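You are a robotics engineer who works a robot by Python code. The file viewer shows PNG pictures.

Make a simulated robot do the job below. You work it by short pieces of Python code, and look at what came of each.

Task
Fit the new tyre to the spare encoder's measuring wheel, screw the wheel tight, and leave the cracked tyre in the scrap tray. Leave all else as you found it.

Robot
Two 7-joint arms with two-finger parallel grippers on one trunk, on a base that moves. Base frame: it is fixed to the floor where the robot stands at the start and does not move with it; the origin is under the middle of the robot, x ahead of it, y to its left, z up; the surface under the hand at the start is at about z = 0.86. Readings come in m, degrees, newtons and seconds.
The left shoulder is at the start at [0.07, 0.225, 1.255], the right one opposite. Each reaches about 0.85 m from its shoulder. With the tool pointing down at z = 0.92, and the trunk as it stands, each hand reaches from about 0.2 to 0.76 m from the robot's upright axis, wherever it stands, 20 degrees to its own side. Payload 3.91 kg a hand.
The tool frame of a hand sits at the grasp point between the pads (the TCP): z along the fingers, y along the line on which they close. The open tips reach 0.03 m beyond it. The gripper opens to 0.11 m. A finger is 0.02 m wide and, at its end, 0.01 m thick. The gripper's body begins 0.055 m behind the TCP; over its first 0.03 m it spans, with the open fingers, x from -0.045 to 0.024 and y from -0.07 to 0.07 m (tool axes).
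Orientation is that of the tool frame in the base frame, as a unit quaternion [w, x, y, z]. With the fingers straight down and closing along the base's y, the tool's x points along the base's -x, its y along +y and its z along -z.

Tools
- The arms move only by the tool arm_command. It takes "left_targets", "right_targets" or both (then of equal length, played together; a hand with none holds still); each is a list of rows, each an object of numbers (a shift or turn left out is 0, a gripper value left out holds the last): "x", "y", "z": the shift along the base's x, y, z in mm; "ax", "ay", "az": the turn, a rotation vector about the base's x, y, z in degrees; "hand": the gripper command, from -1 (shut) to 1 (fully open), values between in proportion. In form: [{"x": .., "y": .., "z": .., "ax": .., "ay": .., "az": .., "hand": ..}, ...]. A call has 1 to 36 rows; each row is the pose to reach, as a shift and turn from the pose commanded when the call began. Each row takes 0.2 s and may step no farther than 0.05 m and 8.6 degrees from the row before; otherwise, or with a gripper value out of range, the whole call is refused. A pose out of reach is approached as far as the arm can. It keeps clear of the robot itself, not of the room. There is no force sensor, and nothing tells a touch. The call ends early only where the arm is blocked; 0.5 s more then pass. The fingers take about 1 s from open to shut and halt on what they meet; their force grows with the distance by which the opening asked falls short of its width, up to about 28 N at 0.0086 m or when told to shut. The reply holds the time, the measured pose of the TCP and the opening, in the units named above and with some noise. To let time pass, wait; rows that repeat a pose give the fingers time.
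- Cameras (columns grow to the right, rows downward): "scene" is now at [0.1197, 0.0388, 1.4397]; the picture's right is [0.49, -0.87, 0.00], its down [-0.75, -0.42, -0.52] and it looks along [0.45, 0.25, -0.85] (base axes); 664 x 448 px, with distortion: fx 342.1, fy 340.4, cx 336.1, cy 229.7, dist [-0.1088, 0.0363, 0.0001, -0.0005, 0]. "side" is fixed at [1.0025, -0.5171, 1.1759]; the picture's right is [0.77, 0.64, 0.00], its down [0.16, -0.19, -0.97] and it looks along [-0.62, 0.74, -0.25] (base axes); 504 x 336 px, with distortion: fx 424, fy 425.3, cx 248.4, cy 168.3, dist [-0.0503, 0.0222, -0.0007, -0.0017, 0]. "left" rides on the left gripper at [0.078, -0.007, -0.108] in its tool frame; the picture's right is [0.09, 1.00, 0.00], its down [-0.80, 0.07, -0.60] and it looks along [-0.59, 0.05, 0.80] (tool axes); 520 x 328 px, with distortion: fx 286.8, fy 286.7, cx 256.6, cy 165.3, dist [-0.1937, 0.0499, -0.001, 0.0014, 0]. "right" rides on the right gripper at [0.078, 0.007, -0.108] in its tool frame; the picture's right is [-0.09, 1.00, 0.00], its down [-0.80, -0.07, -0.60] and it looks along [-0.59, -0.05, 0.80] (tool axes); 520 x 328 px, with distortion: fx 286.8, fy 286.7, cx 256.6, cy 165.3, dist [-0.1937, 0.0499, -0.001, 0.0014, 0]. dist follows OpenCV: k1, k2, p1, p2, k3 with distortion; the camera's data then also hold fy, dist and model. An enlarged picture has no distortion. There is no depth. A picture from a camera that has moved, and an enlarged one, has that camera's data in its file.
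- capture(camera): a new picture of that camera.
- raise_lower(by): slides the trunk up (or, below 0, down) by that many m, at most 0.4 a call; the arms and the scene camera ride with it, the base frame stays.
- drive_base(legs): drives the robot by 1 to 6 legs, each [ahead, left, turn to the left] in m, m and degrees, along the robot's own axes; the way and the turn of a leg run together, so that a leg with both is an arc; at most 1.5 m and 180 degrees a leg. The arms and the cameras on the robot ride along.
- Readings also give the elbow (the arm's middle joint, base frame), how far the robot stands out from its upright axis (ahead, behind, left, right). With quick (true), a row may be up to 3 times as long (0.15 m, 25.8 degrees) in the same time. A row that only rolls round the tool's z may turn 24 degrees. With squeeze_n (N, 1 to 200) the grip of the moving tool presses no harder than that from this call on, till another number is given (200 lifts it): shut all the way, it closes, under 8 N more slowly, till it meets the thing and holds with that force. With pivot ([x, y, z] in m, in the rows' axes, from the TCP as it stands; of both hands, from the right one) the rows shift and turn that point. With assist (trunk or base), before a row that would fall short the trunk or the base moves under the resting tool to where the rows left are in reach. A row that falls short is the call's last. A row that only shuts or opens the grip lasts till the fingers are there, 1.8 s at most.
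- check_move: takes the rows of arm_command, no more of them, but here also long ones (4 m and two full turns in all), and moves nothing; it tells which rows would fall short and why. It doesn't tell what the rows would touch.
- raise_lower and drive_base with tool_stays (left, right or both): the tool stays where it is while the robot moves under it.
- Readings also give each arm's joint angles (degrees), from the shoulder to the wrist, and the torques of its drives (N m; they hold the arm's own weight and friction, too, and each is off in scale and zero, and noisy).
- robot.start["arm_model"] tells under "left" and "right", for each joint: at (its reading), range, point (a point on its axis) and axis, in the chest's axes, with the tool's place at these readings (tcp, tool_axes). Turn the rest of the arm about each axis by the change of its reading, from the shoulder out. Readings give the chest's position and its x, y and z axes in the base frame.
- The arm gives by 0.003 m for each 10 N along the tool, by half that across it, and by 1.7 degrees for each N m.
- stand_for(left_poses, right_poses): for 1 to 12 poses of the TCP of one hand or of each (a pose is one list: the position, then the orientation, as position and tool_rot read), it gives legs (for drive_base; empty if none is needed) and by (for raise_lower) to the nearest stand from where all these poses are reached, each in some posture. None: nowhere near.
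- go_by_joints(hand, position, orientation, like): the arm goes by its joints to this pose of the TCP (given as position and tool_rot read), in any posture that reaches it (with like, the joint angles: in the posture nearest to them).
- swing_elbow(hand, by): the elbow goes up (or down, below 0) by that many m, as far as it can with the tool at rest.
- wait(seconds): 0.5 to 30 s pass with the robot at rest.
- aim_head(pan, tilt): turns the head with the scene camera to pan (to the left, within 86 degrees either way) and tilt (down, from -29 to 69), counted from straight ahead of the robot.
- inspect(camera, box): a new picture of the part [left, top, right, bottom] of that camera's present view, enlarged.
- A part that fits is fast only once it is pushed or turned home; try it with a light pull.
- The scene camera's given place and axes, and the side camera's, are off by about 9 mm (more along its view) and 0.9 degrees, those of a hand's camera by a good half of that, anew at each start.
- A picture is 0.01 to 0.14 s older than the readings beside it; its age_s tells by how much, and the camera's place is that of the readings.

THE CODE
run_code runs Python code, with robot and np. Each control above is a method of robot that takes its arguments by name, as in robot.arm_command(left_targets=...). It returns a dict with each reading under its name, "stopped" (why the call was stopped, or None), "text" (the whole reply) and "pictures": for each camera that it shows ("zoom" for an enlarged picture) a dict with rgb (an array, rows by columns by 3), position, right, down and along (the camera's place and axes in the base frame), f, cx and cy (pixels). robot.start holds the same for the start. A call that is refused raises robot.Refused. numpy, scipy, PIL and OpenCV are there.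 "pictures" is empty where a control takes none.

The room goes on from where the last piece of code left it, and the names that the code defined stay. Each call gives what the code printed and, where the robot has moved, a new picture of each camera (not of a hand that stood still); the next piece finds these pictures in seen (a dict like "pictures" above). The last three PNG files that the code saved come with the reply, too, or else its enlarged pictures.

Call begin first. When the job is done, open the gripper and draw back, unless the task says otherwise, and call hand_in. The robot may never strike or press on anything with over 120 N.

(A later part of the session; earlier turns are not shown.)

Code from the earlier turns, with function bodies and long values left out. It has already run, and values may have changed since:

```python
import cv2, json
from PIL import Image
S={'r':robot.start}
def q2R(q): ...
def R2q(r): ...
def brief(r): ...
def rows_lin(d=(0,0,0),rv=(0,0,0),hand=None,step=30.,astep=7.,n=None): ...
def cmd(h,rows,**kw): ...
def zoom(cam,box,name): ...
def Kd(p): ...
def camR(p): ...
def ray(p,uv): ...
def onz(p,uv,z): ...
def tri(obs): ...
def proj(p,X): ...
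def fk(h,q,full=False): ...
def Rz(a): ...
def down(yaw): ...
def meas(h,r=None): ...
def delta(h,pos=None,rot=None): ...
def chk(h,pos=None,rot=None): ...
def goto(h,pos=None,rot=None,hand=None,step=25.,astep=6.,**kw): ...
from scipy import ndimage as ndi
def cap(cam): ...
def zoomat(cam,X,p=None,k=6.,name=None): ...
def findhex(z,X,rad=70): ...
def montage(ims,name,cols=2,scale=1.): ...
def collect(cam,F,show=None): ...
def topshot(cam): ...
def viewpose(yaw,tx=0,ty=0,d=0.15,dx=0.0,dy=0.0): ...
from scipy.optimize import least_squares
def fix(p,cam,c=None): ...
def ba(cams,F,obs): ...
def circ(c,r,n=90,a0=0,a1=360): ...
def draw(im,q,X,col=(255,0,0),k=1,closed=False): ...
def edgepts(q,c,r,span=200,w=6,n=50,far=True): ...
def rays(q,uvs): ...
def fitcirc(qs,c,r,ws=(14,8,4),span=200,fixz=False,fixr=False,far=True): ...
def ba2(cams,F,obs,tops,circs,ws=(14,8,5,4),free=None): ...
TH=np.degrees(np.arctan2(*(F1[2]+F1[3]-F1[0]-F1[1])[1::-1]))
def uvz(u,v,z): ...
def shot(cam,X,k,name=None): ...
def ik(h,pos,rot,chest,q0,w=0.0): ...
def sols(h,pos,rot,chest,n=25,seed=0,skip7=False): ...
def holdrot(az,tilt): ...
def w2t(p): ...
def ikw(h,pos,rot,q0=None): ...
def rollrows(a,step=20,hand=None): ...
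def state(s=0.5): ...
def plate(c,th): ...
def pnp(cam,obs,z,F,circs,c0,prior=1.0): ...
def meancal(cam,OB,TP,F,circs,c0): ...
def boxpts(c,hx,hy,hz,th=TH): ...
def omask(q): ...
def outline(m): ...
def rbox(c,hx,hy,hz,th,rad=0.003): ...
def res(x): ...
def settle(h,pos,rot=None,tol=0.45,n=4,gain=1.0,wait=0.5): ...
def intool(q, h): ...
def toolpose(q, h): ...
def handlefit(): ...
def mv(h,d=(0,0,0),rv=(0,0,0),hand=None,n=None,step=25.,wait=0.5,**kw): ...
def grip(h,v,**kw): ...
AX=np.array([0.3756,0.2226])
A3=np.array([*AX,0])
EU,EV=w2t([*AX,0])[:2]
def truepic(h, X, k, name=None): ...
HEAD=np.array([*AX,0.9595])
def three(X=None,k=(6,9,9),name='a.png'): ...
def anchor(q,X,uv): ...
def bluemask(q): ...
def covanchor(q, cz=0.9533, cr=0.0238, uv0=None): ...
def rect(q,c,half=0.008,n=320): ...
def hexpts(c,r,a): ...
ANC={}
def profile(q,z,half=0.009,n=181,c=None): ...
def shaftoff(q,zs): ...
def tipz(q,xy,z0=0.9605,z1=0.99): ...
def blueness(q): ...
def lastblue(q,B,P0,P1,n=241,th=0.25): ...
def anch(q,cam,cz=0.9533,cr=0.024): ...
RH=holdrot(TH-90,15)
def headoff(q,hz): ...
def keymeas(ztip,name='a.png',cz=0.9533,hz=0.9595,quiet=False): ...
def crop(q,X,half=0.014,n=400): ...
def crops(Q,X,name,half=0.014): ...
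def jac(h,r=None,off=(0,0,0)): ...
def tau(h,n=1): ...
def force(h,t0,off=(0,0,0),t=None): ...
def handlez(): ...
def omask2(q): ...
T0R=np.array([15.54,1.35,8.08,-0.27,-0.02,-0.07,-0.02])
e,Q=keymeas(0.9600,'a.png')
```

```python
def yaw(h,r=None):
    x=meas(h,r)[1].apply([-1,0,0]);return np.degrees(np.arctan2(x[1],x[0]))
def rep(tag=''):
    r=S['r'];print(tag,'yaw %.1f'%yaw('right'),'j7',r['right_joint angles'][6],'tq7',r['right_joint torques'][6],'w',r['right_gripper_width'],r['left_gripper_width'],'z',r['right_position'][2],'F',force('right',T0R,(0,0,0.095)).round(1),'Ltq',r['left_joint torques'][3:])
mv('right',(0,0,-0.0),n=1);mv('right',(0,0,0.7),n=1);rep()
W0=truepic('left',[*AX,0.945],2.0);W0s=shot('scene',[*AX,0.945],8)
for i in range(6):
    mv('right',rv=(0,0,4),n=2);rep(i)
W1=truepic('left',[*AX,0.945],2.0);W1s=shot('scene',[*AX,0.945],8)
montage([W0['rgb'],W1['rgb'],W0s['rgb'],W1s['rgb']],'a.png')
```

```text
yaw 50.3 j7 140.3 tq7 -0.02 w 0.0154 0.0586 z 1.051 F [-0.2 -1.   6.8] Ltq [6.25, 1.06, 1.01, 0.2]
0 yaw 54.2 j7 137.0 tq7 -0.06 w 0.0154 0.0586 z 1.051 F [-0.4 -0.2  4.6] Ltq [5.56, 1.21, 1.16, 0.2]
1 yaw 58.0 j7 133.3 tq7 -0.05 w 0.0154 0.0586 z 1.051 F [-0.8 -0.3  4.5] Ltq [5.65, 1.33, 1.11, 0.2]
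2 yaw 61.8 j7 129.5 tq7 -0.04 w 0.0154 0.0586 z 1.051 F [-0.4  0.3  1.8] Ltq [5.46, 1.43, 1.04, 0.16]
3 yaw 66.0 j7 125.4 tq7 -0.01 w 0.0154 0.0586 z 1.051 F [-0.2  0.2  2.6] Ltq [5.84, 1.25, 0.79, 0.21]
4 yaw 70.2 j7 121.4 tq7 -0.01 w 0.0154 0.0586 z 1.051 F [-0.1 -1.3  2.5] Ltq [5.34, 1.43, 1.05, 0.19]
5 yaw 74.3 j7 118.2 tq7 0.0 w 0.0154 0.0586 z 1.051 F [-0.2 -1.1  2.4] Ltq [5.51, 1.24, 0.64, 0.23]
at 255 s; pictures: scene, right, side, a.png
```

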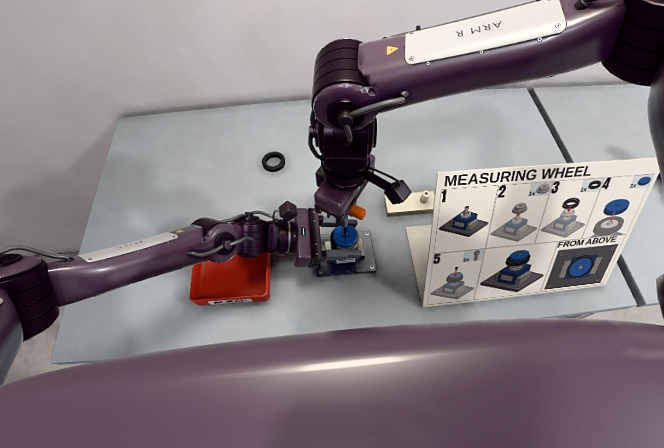

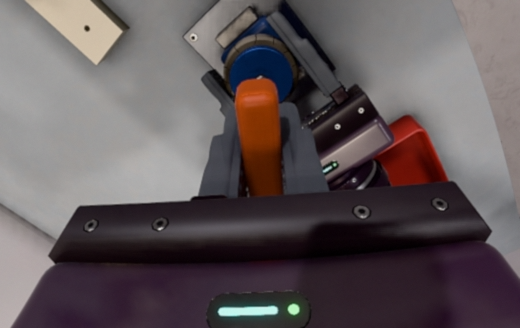

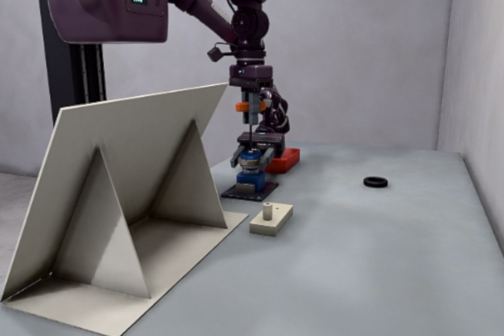

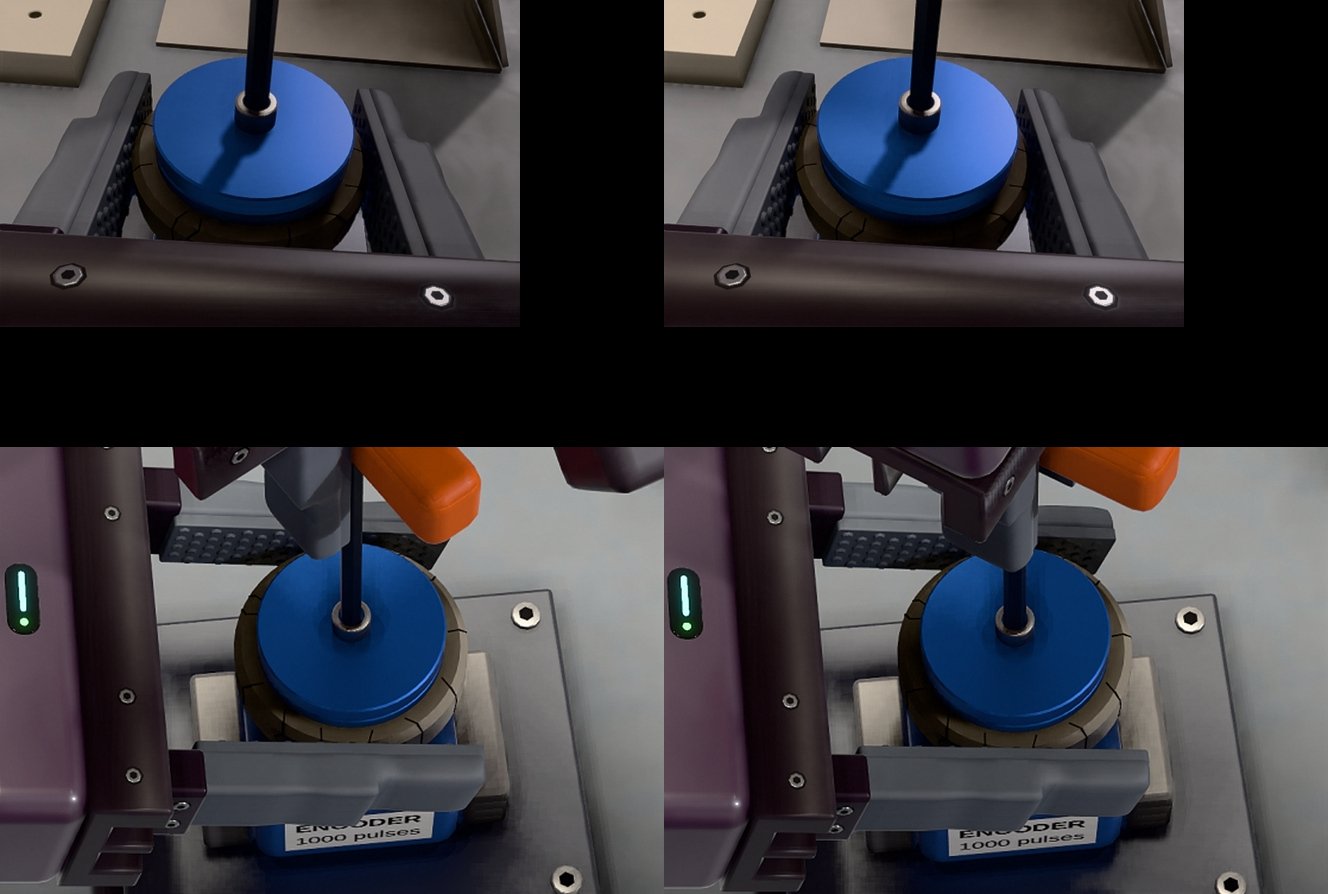

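```python
def sidehead():
    q=shot('side',[*AX,0.952],9);q['position']=q['position']+ANC['side'];return q
def lefthead(): return truepic('left',[*AX,0.957],5)
H0=sidehead();L0=lefthead()
for i in range(4):
    mv('right',(0,0,0.1),rv=(0,0,60),n=8);rep(i)
H1=sidehead();L1=lefthead()
montage([crop(H0,HEAD-[0,0,0.008],0.03,600),crop(H1,HEAD-[0,0,0.008],0.03,600),L0['rgb'],L1['rgb']],'a.png')
```

```text
0 yaw 134.5 j7 61.3 tq7 -0.05 w 0.0154 0.0586 z 1.0511 F [-1.4 -1.3  6.8] Ltq [5.23, 1.21, 0.81, 0.16]
1 yaw -165.5 j7 4.4 tq7 -0.02 w 0.0154 0.0586 z 1.0515 F [-1.8 -1.9  7.7] Ltq [4.73, 1.21, 0.76, 0.17]
2 yaw -105.5 j7 -55.5 tq7 -0.03 w 0.0154 0.0586 z 1.0516 F [-2.1 -1.7  8.1] Ltq [4.71, 1.19, 0.73, 0.18]
3 yaw -45.4 j7 -115.6 tq7 -0.03 w 0.0154 0.0586 z 1.0518 F [-2.2 -0.5  7.6] Ltq [4.7, 1.17, 0.74, 0.18]
at 265 s; pictures: scene, right, side, a.png
```

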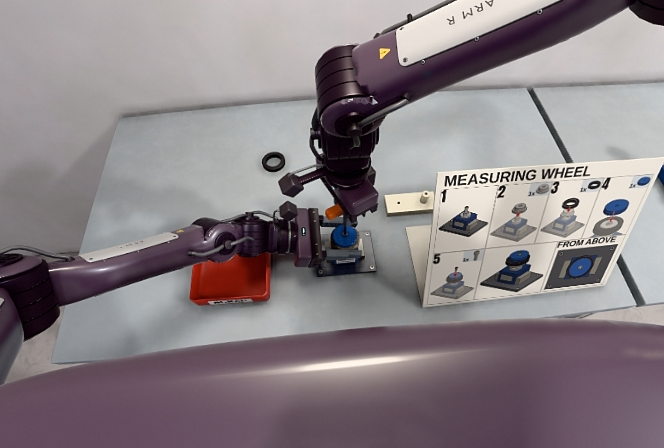

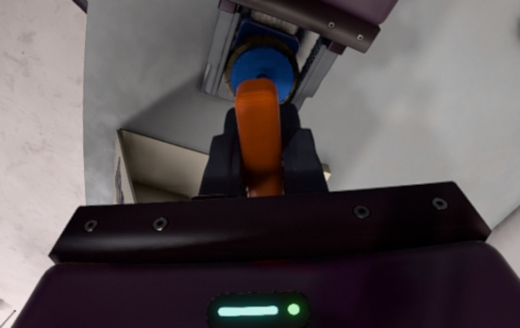

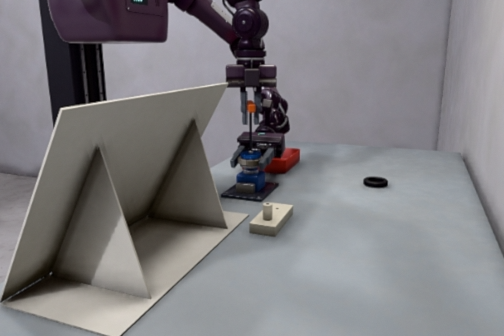

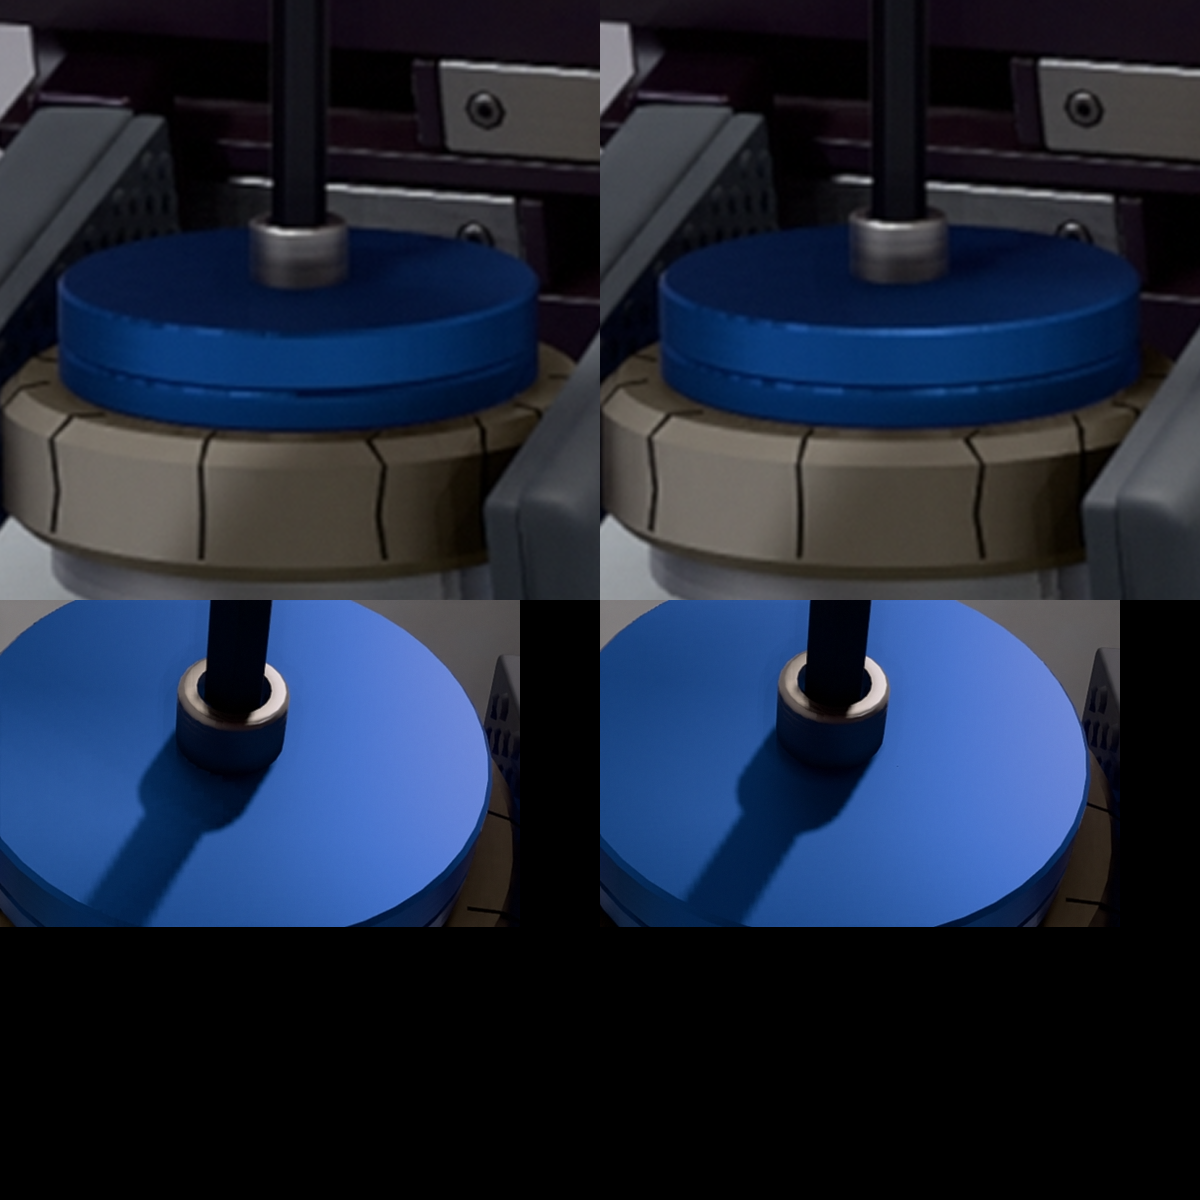

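```python
def headz(q,hz):
    # near edge of the head's bright top ring in the (anchored) left picture
    d=HEAD-q['position'];f=np.array([d[0],d[1],0]);f/=np.linalg.norm(f);l=np.array([-f[1],f[0],0])
    zs=np.arange(hz-0.003,hz+0.0025,0.00005);out=[]
    red=np.sqrt(q['rgb'][...,0].astype(float))
    for a in np.radians([-50,-40,-30,30,40,50]):
        c=A3+0.0048*(-f*np.cos(a)+l*np.sin(a));uv=proj(q,c+zs[:,None]*np.array([0,0,1.]))
        g=ndi.gaussian_filter1d(ndi.map_coordinates(red,[uv[:,1],uv[:,0]],order=1),2,order=1);out.append(zs[g.argmax()])
    return np.median(out)
def lpic(hz,cz=0.9533): return anch(truepic('left',[*AX,hz+0.002],3.4),'left',cz)
print(headz(anch(W0,'left'),0.9595),headz(lpic(0.96),0.960))
HZ0=headz(anch(W0,'left'),0.9595)-0.9595
mv('right',(0,0,0.2),rv=(0,0,39),n=5);rep()
mv('right',(0,0,0.5),rv=(0,0,-3),n=1,wait=0)
mv('right',(0,0,6.5),n=4);rep()
TURN=300
hz=0.9595+TURN/360*0.001
e,Q=keymeas(hz+0.003,'a.png',hz=hz);print(e,headz(Q[0],hz)-HZ0)
cmd('right',rollrows(-300));state(1.0);rep()
e,Q=keymeas(hz+0.003,'b.png',hz=hz);print(e,headz(Q[0],hz)-HZ0)
```

```text
0.9587249999999998 0.9591749999999997
 yaw -6.9 j7 -151.2 tq7 0.0 w 0.0154 0.0586 z 1.0523 F [-5.  -0.3  7.3] Ltq [4.57, 1.21, 0.74, 0.16]
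 yaw -9.9 j7 -147.9 tq7 -0.02 w 0.0154 0.0586 z 1.0577 F [-2.9 -0.1  4.9] Ltq [4.99, 1.22, 0.74, 0.17]
  left key 0.20 +-0.05 (w 5.4, s 2.81) head 0.02 (w 9.6)
  scene key 0.25 +-0.05 (w 5.1, s 0.83) head -0.10 (w 9.9)
  shaft unclear side
  side key -0.05 +-4.32 (w 5.0, s 0.27) head -0.30 (w 10.0)
[0.0747 0.3704 2.5   ] 0.9603333333333333
 yaw 50.2 j7 141.4 tq7 -0.03 w 0.0154 0.0586 z 1.0564 F [-0.2  0.   0.3] Ltq [4.78, 1.21, 0.75, 0.19]
  left key 0.45 +-0.06 (w 5.5, s 2.51) head 0.41 (w 9.6)
  scene key 1.40 +-0.05 (w 5.0, s 0.92) head -0.03 (w 9.9)
  shaft unclear side
  side key -3.55 +-2.62 (w 4.9, s 0.10) head -0.30 (w 10.0)
[-0.3839  1.381   6.    ] 0.9604583333333333
at 274 s; pictures: scene, right, side, a.png, b.png
```

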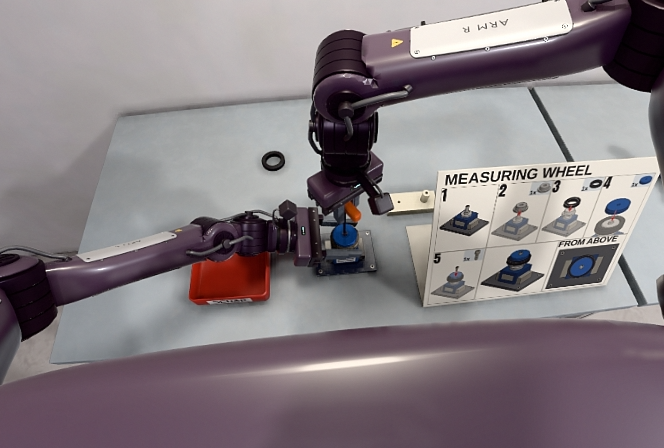

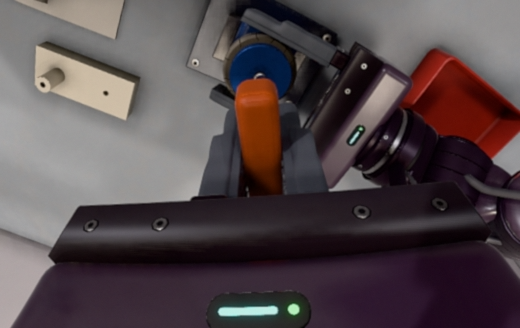

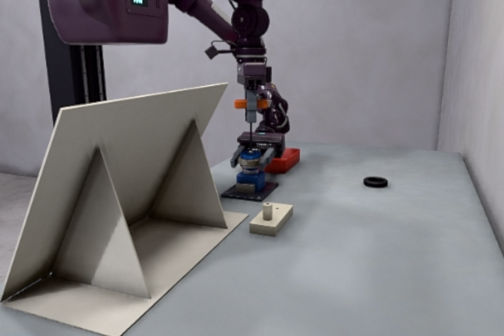

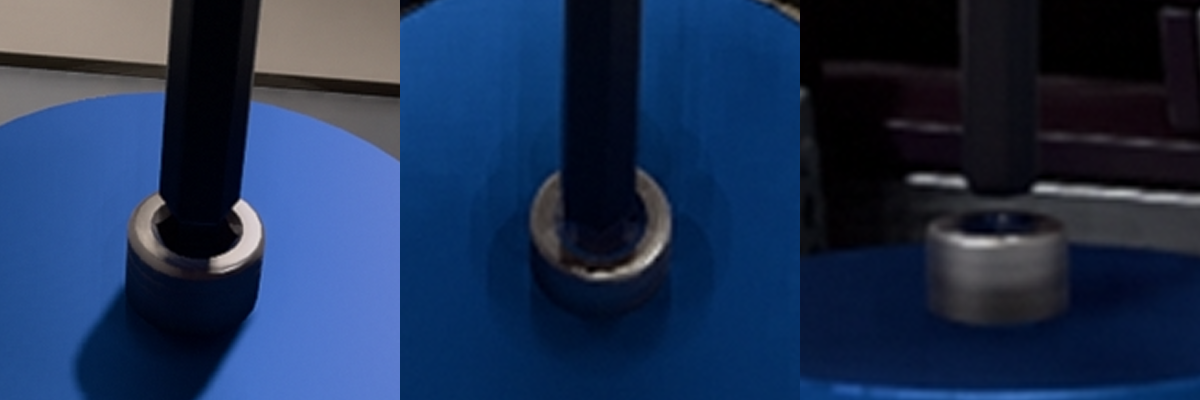

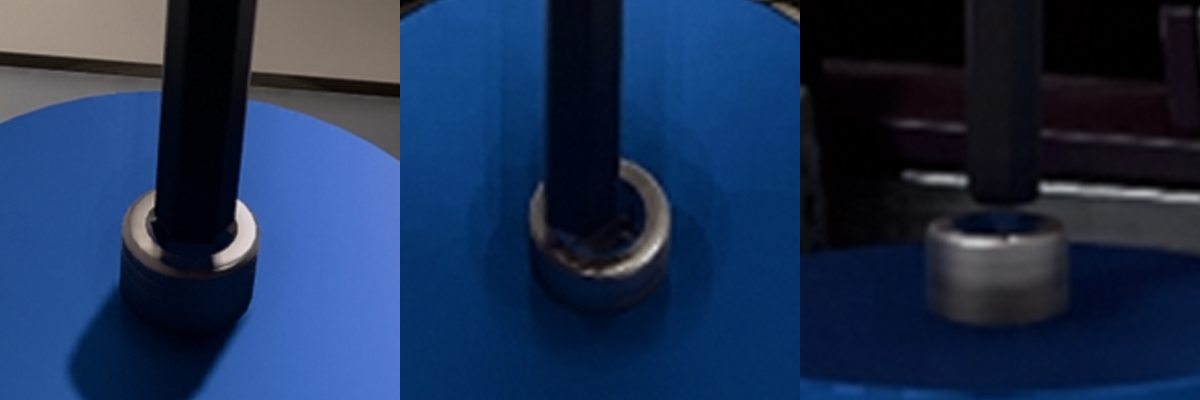

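```python
def align(hz,cz=0.9533,tol=0.5,n=7):
    for i in range(n):
        e,Q=keymeas(hz+0.001,None,cz=cz,hz=hz,quiet=True)
        if np.hypot(*e[:2])<tol: return True,e,Q
        if np.hypot(*e[:2])>5: return False,e,Q
        mv('right',(-e[0]*0.65,-e[1]*0.65,0),n=2,wait=0.7)
    return False,e,Q
def seat(hz,cz=0.9533):
    ok,e,Q=align(hz,cz)
    if not ok: print('not aligned',e);crops(Q,[*AX,hz],'a.png');return False
    t0=np.array(S['r']['right_joint torques'])
    dz=(S['r']['right_position'][2]-(hz+0.0912))*1000
    mv('right',(-e[0]*0.5,-e[1]*0.5,-dz),n=6,wait=0.7)
    F=force('right',t0,(0,0,0.095));dep=(hz+0.0947-S['r']['right_position'][2])*1000
    if dep<3.0 and F[2]<4:
        mv('right',(0,0,-0.8),n=1,wait=0.7);F=force('right',t0,(0,0,0.095));dep=(hz+0.0947-S['r']['right_position'][2])*1000
    print('seat e',e[:2].round(2),'depth %.1f'%dep,'F',F.round(1))
    return dep>2.5 and F[2]<12
def stroke(hz,cz=0.9533):
    if not seat(hz,cz): return None
    mv('right',(0,0,0.83),rv=(0,0,151.5),n=19,wait=0) if False else None
    cmd('right',rows_lin((0,0,0.42),(0,0,151.5),n=18));cmd('right',rows_lin((0,0,0.42),(0,0,151.5),n=18));state();rep()
    mv('right',(0,0,0.5),rv=(0,0,-3),n=1,wait=0)
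    mv('right',(0,0,7.5),n=4)
    q=lpic(hz+0.0008,cz);h=headz(q,hz+0.0008)-HZ0
    print('head z %.4f (rise %.2f)'%(h,(h-hz)*1000))
    return h
def rewind(a=-300): cmd('right',rollrows(a));state(1.0)
hz=0.9604
for k in range(2):
    h=stroke(hz)
    if h is None: break
    hz=h;rewind()
e,Q=keymeas(hz+0.003,'b.png',hz=hz);print(e)
```

```text
shaft unclear side
  shaft unclear side
  shaft unclear side
  shaft unclear side
  shaft unclear side
  shaft unclear side
seat e [ 0.39 -0.25] depth 3.0 F [-1.5  0.7  4.7]
 yaw -6.9 j7 -150.8 tq7 0.04 w 0.0154 0.0586 z 1.0535 F [-1.6  0.8  7. ] Ltq [4.92, 1.19, 0.75, 0.16]
head z 0.9607 (rise 0.33)
  shaft unclear side
  shaft unclear side
  shaft unclear side
  shaft unclear side
  shaft unclear side
  shaft unclear side
  shaft unclear side
not aligned [-0.1711  0.6546  3.4   ]
  left key 0.90 +-0.05 (w 5.4, s 2.65) head 0.31 (w 9.7)
  scene key -0.00 +-0.04 (w 4.9, s 0.94) head 0.19 (w 9.9)
  shaft unclear side
  side key -0.15 +-3.38 (w 4.6, s 0.18) head -0.30 (w 10.0)
[ 0.6351 -0.063   3.6   ]
at 308 s; pictures: scene, right, side, a.png, b.png
```

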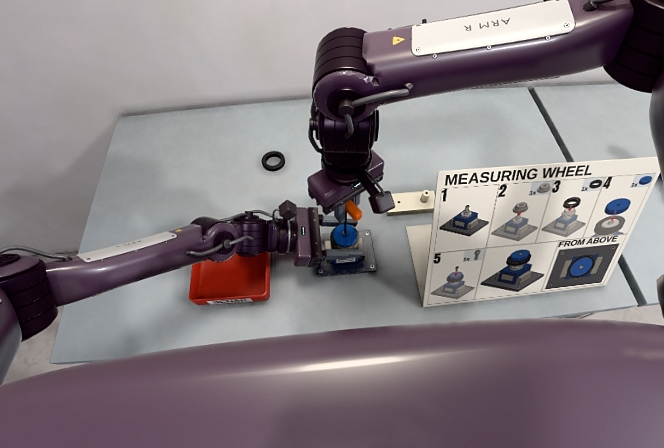

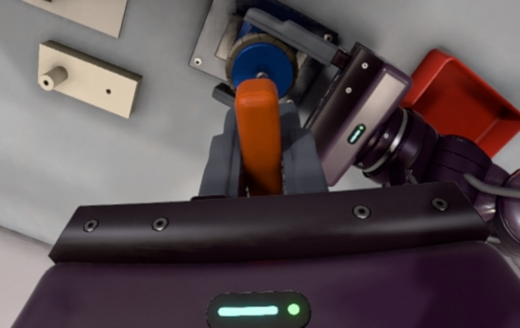

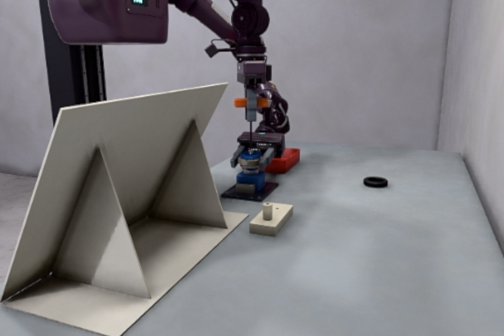

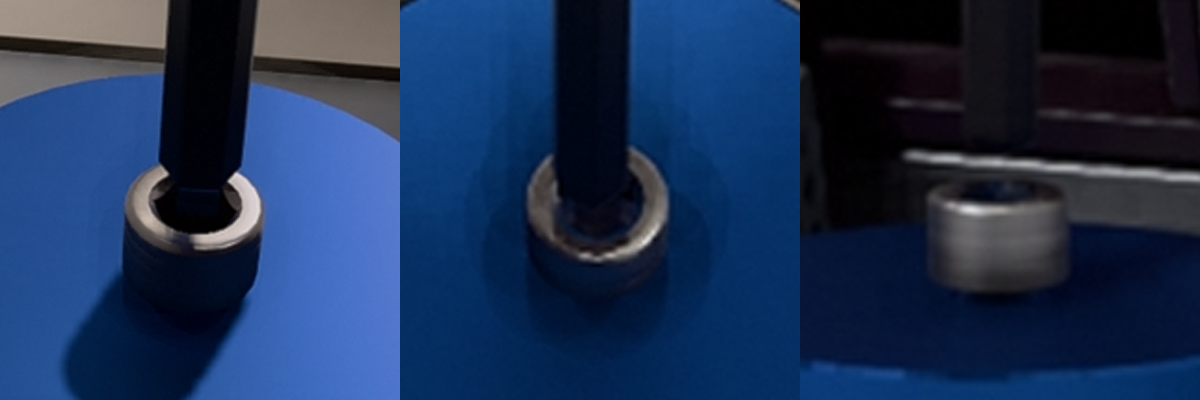

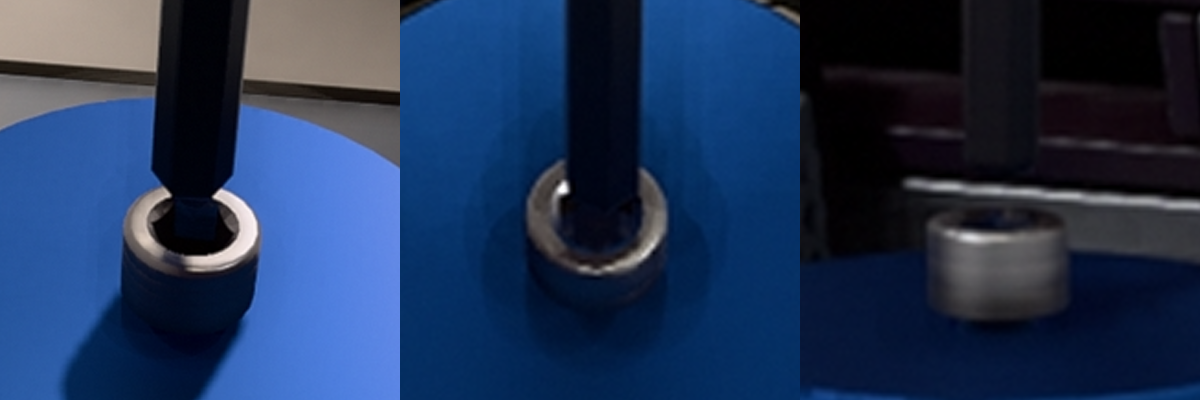

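```python
def rimz(q,hz,span=0.003):
    d=HEAD-q['position'];f=np.array([d[0],d[1],0]);f/=np.linalg.norm(f);l=np.array([-f[1],f[0],0])
    zs=np.arange(hz-span,hz+span,0.00005);g=0
    im=q['rgb'].astype(float)[...,:2].mean(2)
    for s in (-0.0015,-0.0005,0.0005,0.0015):
        uv=proj(q,A3-0.0047*f+s*l+zs[:,None]*np.array([0,0,1.]));g=g+ndi.map_coordinates(im,[uv[:,1],uv[:,0]],order=1)
    return zs[ndi.gaussian_filter1d(g,3,order=1).argmin()]
RZ0=rimz(H0,0.9595)-(0.9595+24/360*0.001)
print(RZ0,rimz(H1,0.960)-RZ0,rimz(sidehead(),0.961)-RZ0)
def keymeas(ztip,name='a.png',cz=0.9533,hz=0.9595,quiet=False):
    X=np.array([*AX,hz])
    P=three(X+[0,0,0.002],k=(3.4,9,9),name=None)
    Q=[anch(p,c,cz) for p,c in zip(P,('left','scene','side'))]
    A=[];b=[]
    for q,w,cam in zip(Q,(1,0.7),('left','scene')):
        o,l=shaftoff(q,ztip+np.arange(0.004,0.0101,0.001))
        off=np.median(o[:,2])
        ho,hw=headoff(q,hz)
        if ho is None or abs(hw-9.8)>0.8: print('  head unclear',cam,ho,hw);ho=0
        if np.median(o[:,1])<0.03 or np.std(o[:,2])>0.0003: print('  shaft unclear',cam);off=0.02
        A.append(l[:2]*w);b.append((off-ho)*w)
        if not quiet: print('  %s key %.2f +-%.2f (w %.1f, s %.2f) head %.2f (w %.1f)'%(cam,off*1000,np.std(o[:,2])*1000,np.median(o[:,3]),np.median(o[:,1]),ho*1000,hw or 0))
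    xy=np.linalg.lstsq(np.array(A),np.array(b),rcond=None)[0]
    if name: crops(Q,X+[0,0,0.002],name)
    return np.r_[xy,S['r']['right_position'][2]-0.0947-hz]*1000,Q
def align(hz,cz=0.9533,tol=0.75,n=7):
    for i in range(n):
        e,Q=keymeas(hz+0.001,None,cz=cz,hz=hz,quiet=True);print('  e',e.round(2))
        if np.hypot(*e[:2])<tol: return True,e,Q
        if np.hypot(*e[:2])>5: return False,e,Q
        g=0.8 if np.hypot(*e[:2])>1.5 else 0.5
        mv('right',(-e[0]*g,-e[1]*g,0),n=2,wait=0.7)
    return False,e,Q
def stroke(hz,cz=0.9533):
    if not seat(hz,cz): return None
    cmd('right',rows_lin((0,0,0.42),(0,0,151.5),n=18));cmd('right',rows_lin((0,0,0.42),(0,0,151.5),n=18));state();rep()
    mv('right',(0,0,0.5),rv=(0,0,-3),n=1,wait=0)
    mv('right',(0,0,7.5),n=4)
    h=rimz(sidehead(),hz+0.0004)-RZ0
    print('head z %.4f (rise %.2f)'%(h,(h-hz)*1000))
    return h
hz=rimz(sidehead(),0.961)-RZ0
for k in range(2):
    h=stroke(hz)
    if h is None: break
    rise=h-hz;hz=h;rewind()
    if rise<0.0006: break
e,Q=keymeas(hz+0.003,'b.png',hz=hz);print(e)
```

```text
0.00023333333333297457 0.9601666666666666 0.9612166666666666
  e [ 0.62 -0.13  2.98]
seat e [ 0.62 -0.13] depth 3.5 F [ 0.9  1.3 -0.5]
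 yaw -6.9 j7 -150.3 tq7 0.03 w 0.0154 0.0586 z 1.0544 F [-3.4  0.2  4.3] Ltq [5.02, 1.21, 0.78, 0.2]
head z 0.9621 (rise 0.87)
  e [-1.25 -0.46  5.92]
  e [ 0.07 -0.62  6.12]
seat e [ 0.07 -0.62] depth 2.8 F [-1.  -1.6  4.1]
 yaw -6.4 j7 -152.2 tq7 -0.05 w 0.0154 0.0586 z 1.0535 F [-3.5 -0.2  8.6] Ltq [5.02, 1.22, 0.75, 0.2]
head z 0.9629 (rise 0.82)
  left key 1.10 +-0.02 (w 5.4, s 2.37) head 0.24 (w 9.5)
  scene key 0.15 +-0.04 (w 4.9, s 1.00) head 0.20 (w 9.9)
[0.8652 0.1263 3.9   ]
at 344 s; pictures: scene, side, b.png
```

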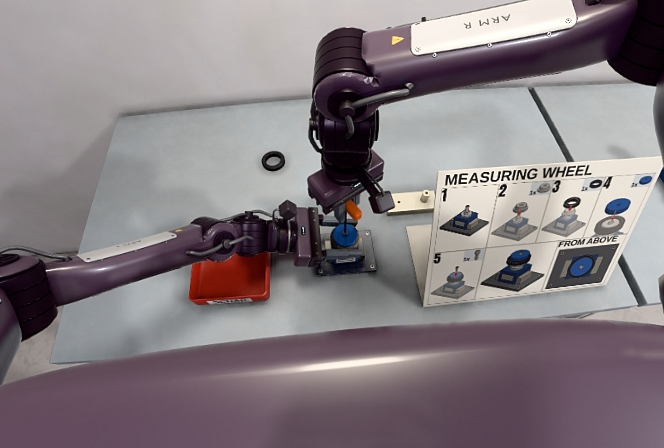

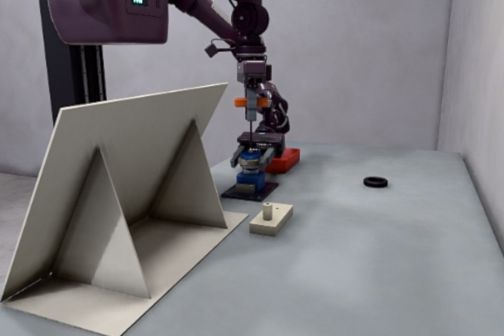

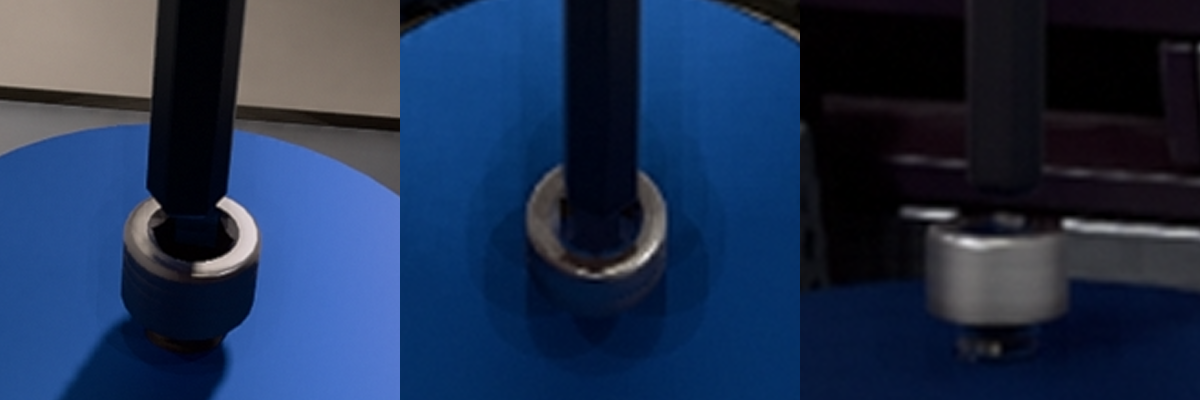

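```python
NSTROKE=4
for k in range(3):
    h=stroke(hz)
    if h is None: break
    NSTROKE+=1
    rise=h-hz;hz=h;rewind()
    if rise<0.0006: break
e,Q=keymeas(hz+0.003,'b.png',hz=hz);print(e,NSTROKE)
```

```text
e [0.89 0.03 3.9 ]
  e [0.86 0.04 3.8 ]
  e [0.94 0.62 3.3 ]
  e [-0.32 -0.55  1.8 ]
seat e [-0.32 -0.55] depth -0.6 F [-0.3  0.1  5.6]
  left key -0.50 +-0.05 (w 5.4, s 2.44) head 0.47 (w 9.4)
  scene key 0.75 +-0.05 (w 5.0, s 1.03) head 0.20 (w 9.9)
[-1.1226  0.3343  0.6   ] 4
at 350 s; pictures: scene, side, b.png
```

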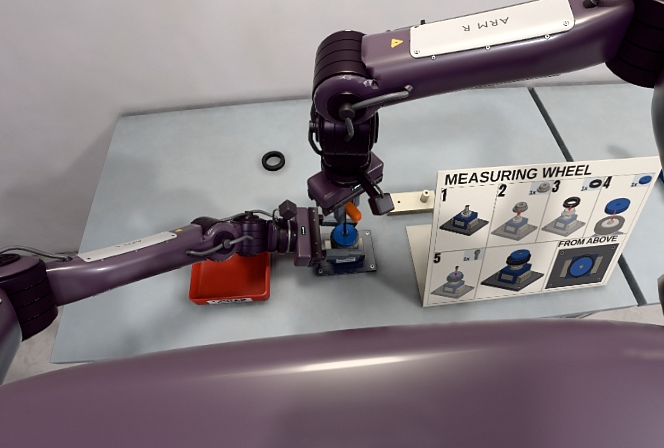

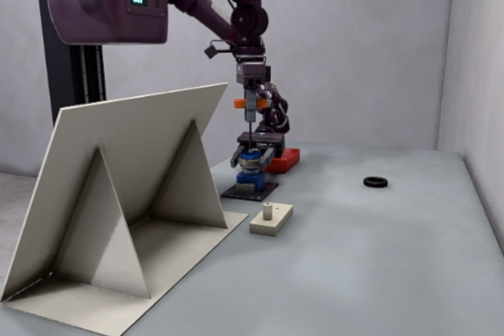

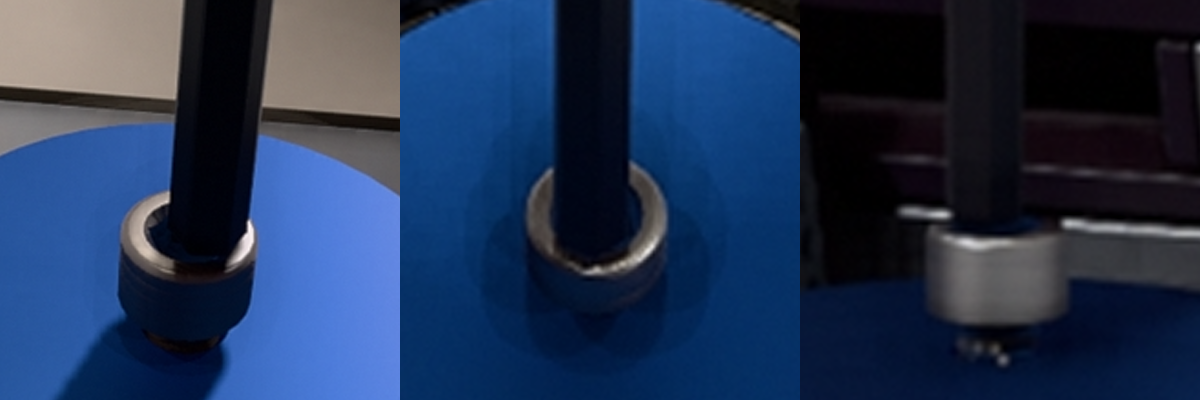

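```python
mv('right',(0.6,-0.2,5.5),n=3,wait=0.7)
def gap(hz): return (S['r']['right_position'][2]-0.0947-hz)*1000
def seat(hz,cz=0.9533):
    t0=np.array(S['r']['right_joint torques'])
    for attempt in range(4):
        for i in range(8):
            e,Q=keymeas(hz+0.001,None,cz=cz,hz=hz,quiet=True);r=np.hypot(*e[:2])
            if r>6: print('unclear',e);crops(Q,[*AX,hz],'a.png');return False
            if r<0.7 and e[2]<2.8: break
            g=0.8 if r>1.5 else 0.5
            mv('right',(-e[0]*g,-e[1]*g,-(e[2]-1.7)*0.8),n=2,wait=0.7)
        down_=e[2]+2.0
        mv('right',(-e[0]*0.5,-e[1]*0.5,-down_),n=4,wait=0.7)
        F=force('right',t0,(0,0,0.095));g=gap(hz)
        e2,Q=keymeas(hz+0.001,None,cz=cz,hz=hz,quiet=True)
        print('  try',attempt,i,'e',e.round(2),'->',e2.round(2),'F',F.round(1))
        if np.hypot(*e2[:2])<0.55 and g<-0.6:
            mv('right',(0,0,-1.8),n=2,wait=0.7);F=force('right',t0,(0,0,0.095));g=gap(hz)
            if g>-3.0 and F[2]<4: mv('right',(0,0,-0.8),n=1,wait=0.7);F=force('right',t0,(0,0,0.095));g=gap(hz)
            print('  seated depth %.1f'%-g,'F',F.round(1))
            if g<-2.4: return True
            down_+=2
        mv('right',(-e2[0]*0.5,-e2[1]*0.5,down_),n=3,wait=0.7)
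    return False
for k in range(3):
    h=stroke(hz)
    if h is None: break
    NSTROKE+=1
    rise=h-hz;hz=h;rewind()
    if rise<0.0006: break
e,Q=keymeas(hz+0.003,'b.png',hz=hz);print(e,NSTROKE)
```

```text
try 0 1 e [ 0.11 -0.16  1.6 ] -> [ 0.15  0.18 -2.8 ] F [-0.7  0.6  0.2]
  seated depth 3.9 F [-0.8  0.4  2.5]
 yaw -6.9 j7 -151.9 tq7 0.05 w 0.0154 0.0586 z 1.0548 F [-3.  -0.6  7. ] Ltq [5.13, 1.22, 0.77, 0.18]
head z 0.9635 (rise 0.62)
  try 0 2 e [-0.45  0.21  0.58] -> [ 0.29 -0.02 -0.82] F [ 0.1  0.9 -0.5]
  seated depth 3.7 F [0.6 1.5 1. ]
 yaw -7.0 j7 -151.3 tq7 -0.02 w 0.0154 0.0586 z 1.0553 F [-2.2  0.2  3.6] Ltq [5.18, 1.22, 0.73, 0.16]
head z 0.9635 (rise -0.03)
  left key -1.40 +-0.04 (w 5.4, s 2.38) head 0.24 (w 9.6)
  scene key -0.80 +-0.05 (w 5.0, s 1.10) head -0.22 (w 9.9)
[-1.4461 -0.8772  4.2167] 6
at 392 s; pictures: scene, right, side, b.png
```

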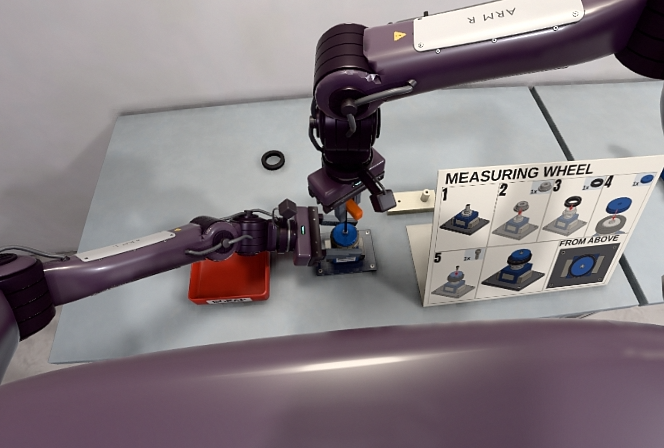

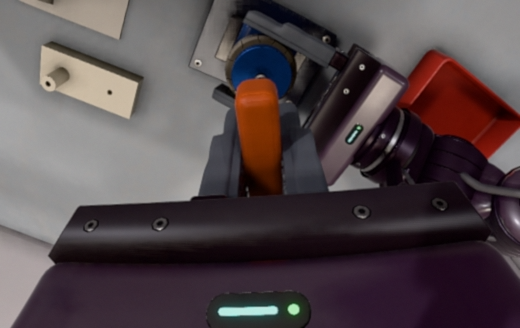

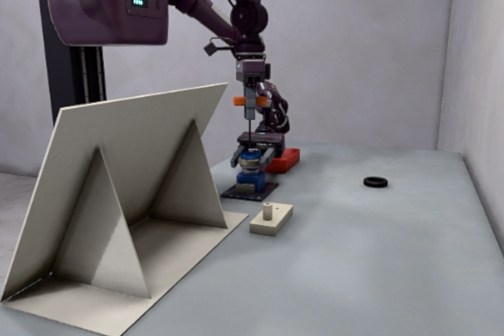

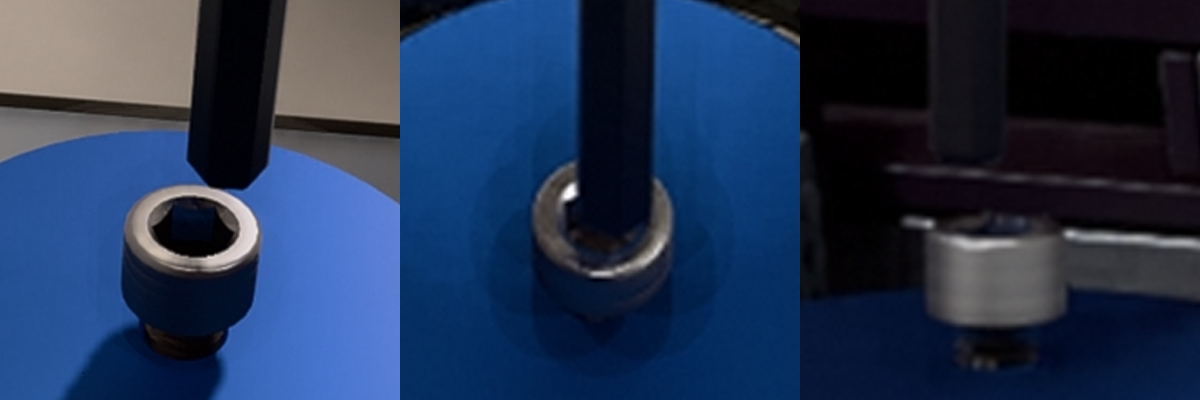

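```python
mv('right',(0,0,60),step=15,wait=0)
r=goto('right',uvz(0.50,0.03,1.20),down(TH+180),astep=8)
r=goto('right',uvz(0.58,-0.14,1.20),down(TH+180));brief(r)
print(grip('left',0.65))
mv('left',-RH.apply([0,0,70])+np.array([0,0,10]),step=15)
pos=uvz(EU,EV+0.05,1.06)
print(chk('left',pos,down(TH+90)))
for m,q,el in ikw('left',[*AX,0.976],down(TH+90))[:3]: print(round(m),q.round(0),el.round(2))
brief(S['r'])
```

```text
t 400.1 stopped None
left [0.3759, 0.2221, 0.9385] [0.349, 0.649, -0.456, 0.498] 0.0586 [45.4, 33.9, -93.3, 78.5, -9.0, 34.0, -142.2]
right [0.5928, 0.0685, 1.2004] [0.003, 0.985, 0.17, 0.001] 0.0154 [124.1, 29.0, -135.6, 77.1, -70.0, 34.1, -47.7]
0.0907
every row is in reach
15 [  83.    2. -109.   80.  -69.   -4. -101.] [ 0.36  0.21 -0.04]
11 [  10.  -12.  -29.   89.  -23. -104.  143.] [ 0.14  0.15 -0.28]
6 [  74.    4.  -97.   78.  -78.  -14. -107.] [ 0.35  0.23 -0.08]
t 404.2 stopped None
left [0.3516, 0.2846, 0.9664] [0.35, 0.65, -0.457, 0.497] 0.0907 [47.6, 45.4, -93.1, 86.4, -10.6, 37.8, -142.0]
right [0.594, 0.0686, 1.2002] [0.003, 0.985, 0.17, 0.002] 0.0154 [124.0, 29.0, -135.6, 77.1, -70.0, 34.0, -47.6]
at 404 s; pictures: scene, right, left, side
```

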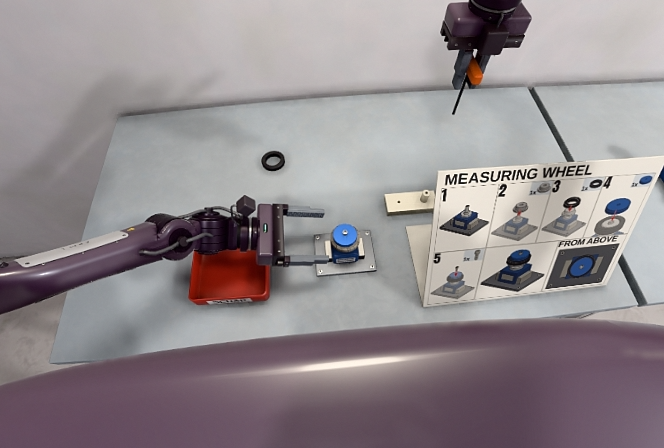

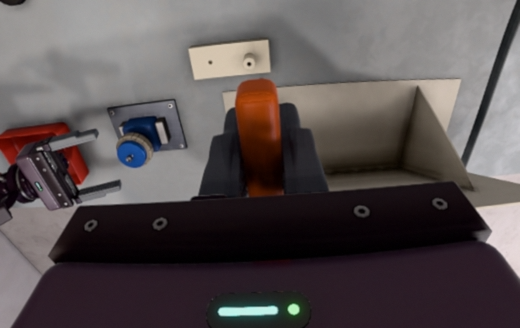

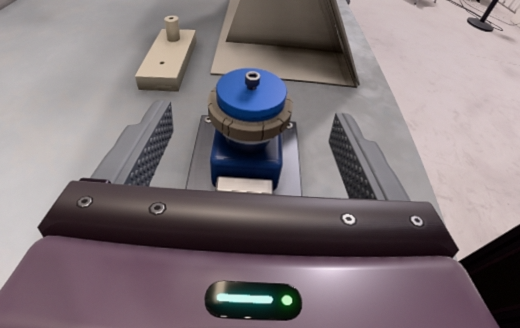

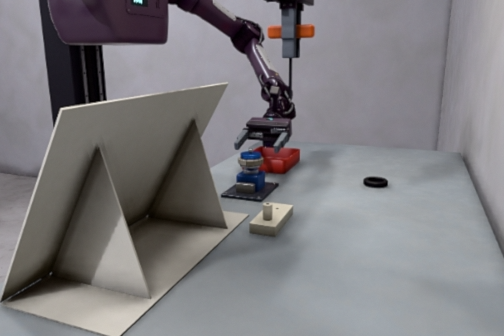

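```python
mv('left',(0,0,60),step=20,wait=0)
RL=down(TH+90)
r=goto('left',uvz(EU,EV+0.05,1.06),RL,astep=6);brief(r)
r=goto('left',[*AX,1.02],RL,hand=0.35,step=12);state(1.0);brief(S['r']);print(S['r']['left_elbow'])
def covtool(h,zguess,k=3.0,name=None,r=0.0239):
    # centre of the cover in the tool frame; the depth comes from its known radius
    pt,qt=meas(h);z=zoomat(h,pt+qt.apply([0,0,zguess]),None,k);t=intool(z,h)
    B=blueness(t);c=np.array([0,0,zguess]);pts=[]
    ys,xs=np.nonzero(ndi.binary_opening(B>0.25,iterations=3))
    return t,B
q=truepic('left',[*AX,0.95],2.5)
im=q['rgb'].copy();draw(im,q,circ([*AX,0.9533],0.024),(0,255,0));Image.fromarray(im).save('a.png')
qa=anch(q,'left');print((qa['position']-q['position'])*1000)
```

```text
t 408.4 stopped None
left [0.3586, 0.2686, 1.0613] [0.001, 0.818, -0.576, -0.001] 0.0907 [93.4, 13.6, -104.8, 96.9, -75.7, 1.4, -96.8]
right [0.5944, 0.068, 1.2002] [0.002, 0.985, 0.17, 0.002] 0.0154 [124.1, 29.1, -135.5, 77.3, -69.9, 33.9, -47.5]
t 411.6 stopped None
left [0.3744, 0.2253, 1.0205] [0.001, 0.818, -0.576, -0.002] 0.0737 [90.2, 3.1, -109.8, 86.5, -70.2, 1.3, -96.3]
right [0.5942, 0.0667, 1.1992] [0.001, 0.985, 0.17, 0.001] 0.0154 [123.7, 29.3, -135.4, 77.4, -69.7, 33.6, -47.4]
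[0.2308, 0.4528, 1.382]
[ 0.6085  1.407  -0.0953]
at 412 s; pictures: scene, left, side, a.png
```

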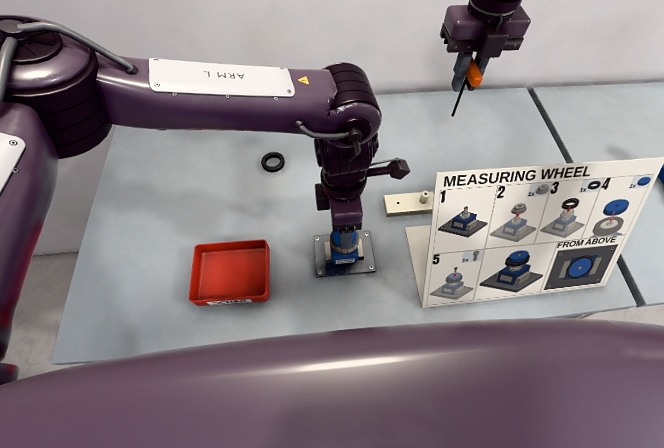

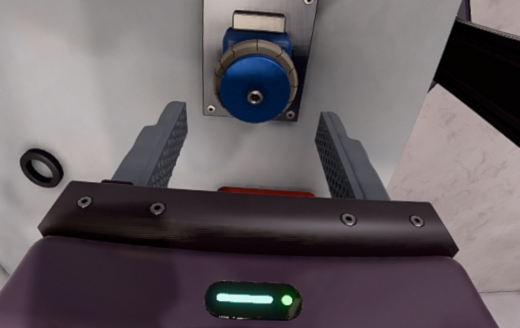

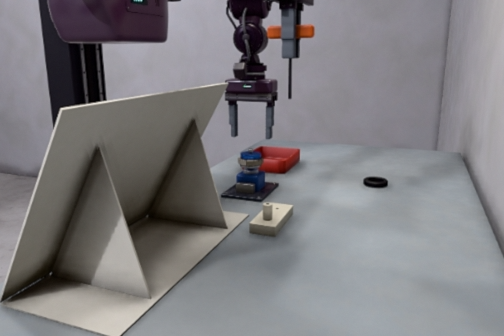

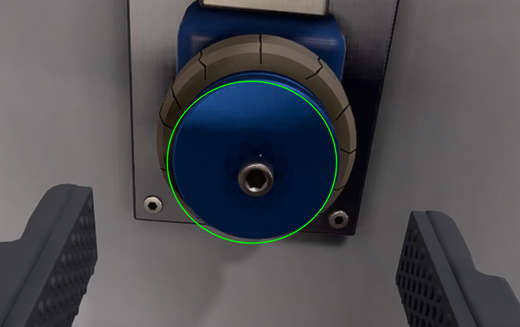

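```python
FM=plate(np.array([*AX,0.8698]),TH)
def locate(h,verbose=False):
    p=cap(h);pt,qt=meas(h);obs=[]
    def place(z):
        t=intool(z,h);q=dict(z);q['position']=pt+qt.apply(t['position']);M=qt.as_matrix()@camR(t);q['right'],q['down'],q['along']=M.T;return q
    pp=place(p)
    for j,X in enumerate(FM):
        uv=proj(pp,X)[0]
        if not(4<uv[0]<516 and 3<uv[1]<190): continue
        q=place(zoomat(h,X,pp));b=findhex(q,X,rad=45)
        if b: obs.append((q,X,np.array(b[1:3])))
    if len(obs)==0: return None
    def res(d):
        out=[]
        for q,X,uv in obs: out+=list((proj(q,X-d)[0]-uv)*np.linalg.norm(X-q['position'])/q['f']*1000)
        return np.array(out+list(d*1000*0.08))
    s=least_squares(res,np.zeros(3),x_scale=1e-3)
    if verbose: print('locate',len(obs),(s.x*1000).round(2),np.abs(s.fun[:-3]).max().round(2))
    return s.x
def lpos(h='left',verbose=True):
    d=locate(h,verbose);return meas(h)[0]+(d if d is not None else 0),d
p,d=lpos();print(p)
mv('left',(np.array([*AX,0.990])-p)*1000,n=5,wait=0.8)
p,d=lpos();print(p)
q=truepic('left',[*AX,0.95],2.5);q['position']=q['position']+d
im=q['rgb'].copy();draw(im,q,circ([*AX,0.9533],0.024),(0,255,0));Image.fromarray(im).save('a.png')
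qa=anch(q,'left');print((qa['position']-q['position'])*1000)
mv('left',(np.array([*AX,0.9772])-p)*1000,n=5,wait=0.8)
p,d=lpos();print(p)
shot('side',[*AX,0.95],6,'b.png');
```

```text
locate 2 [1.44 0.11 2.18] 0.06
[0.3758 0.2254 1.0227]
locate 2 [ 0.58 -0.03  2.86] 0.07
[0.3751 0.2214 0.9907]
[-0.4908  0.7334 -0.0998]
locate 2 [0.83 0.81 3.03] 0.06
[0.3765 0.2219 0.9767]
at 416 s; pictures: scene, left, side, a.png, b.png
```

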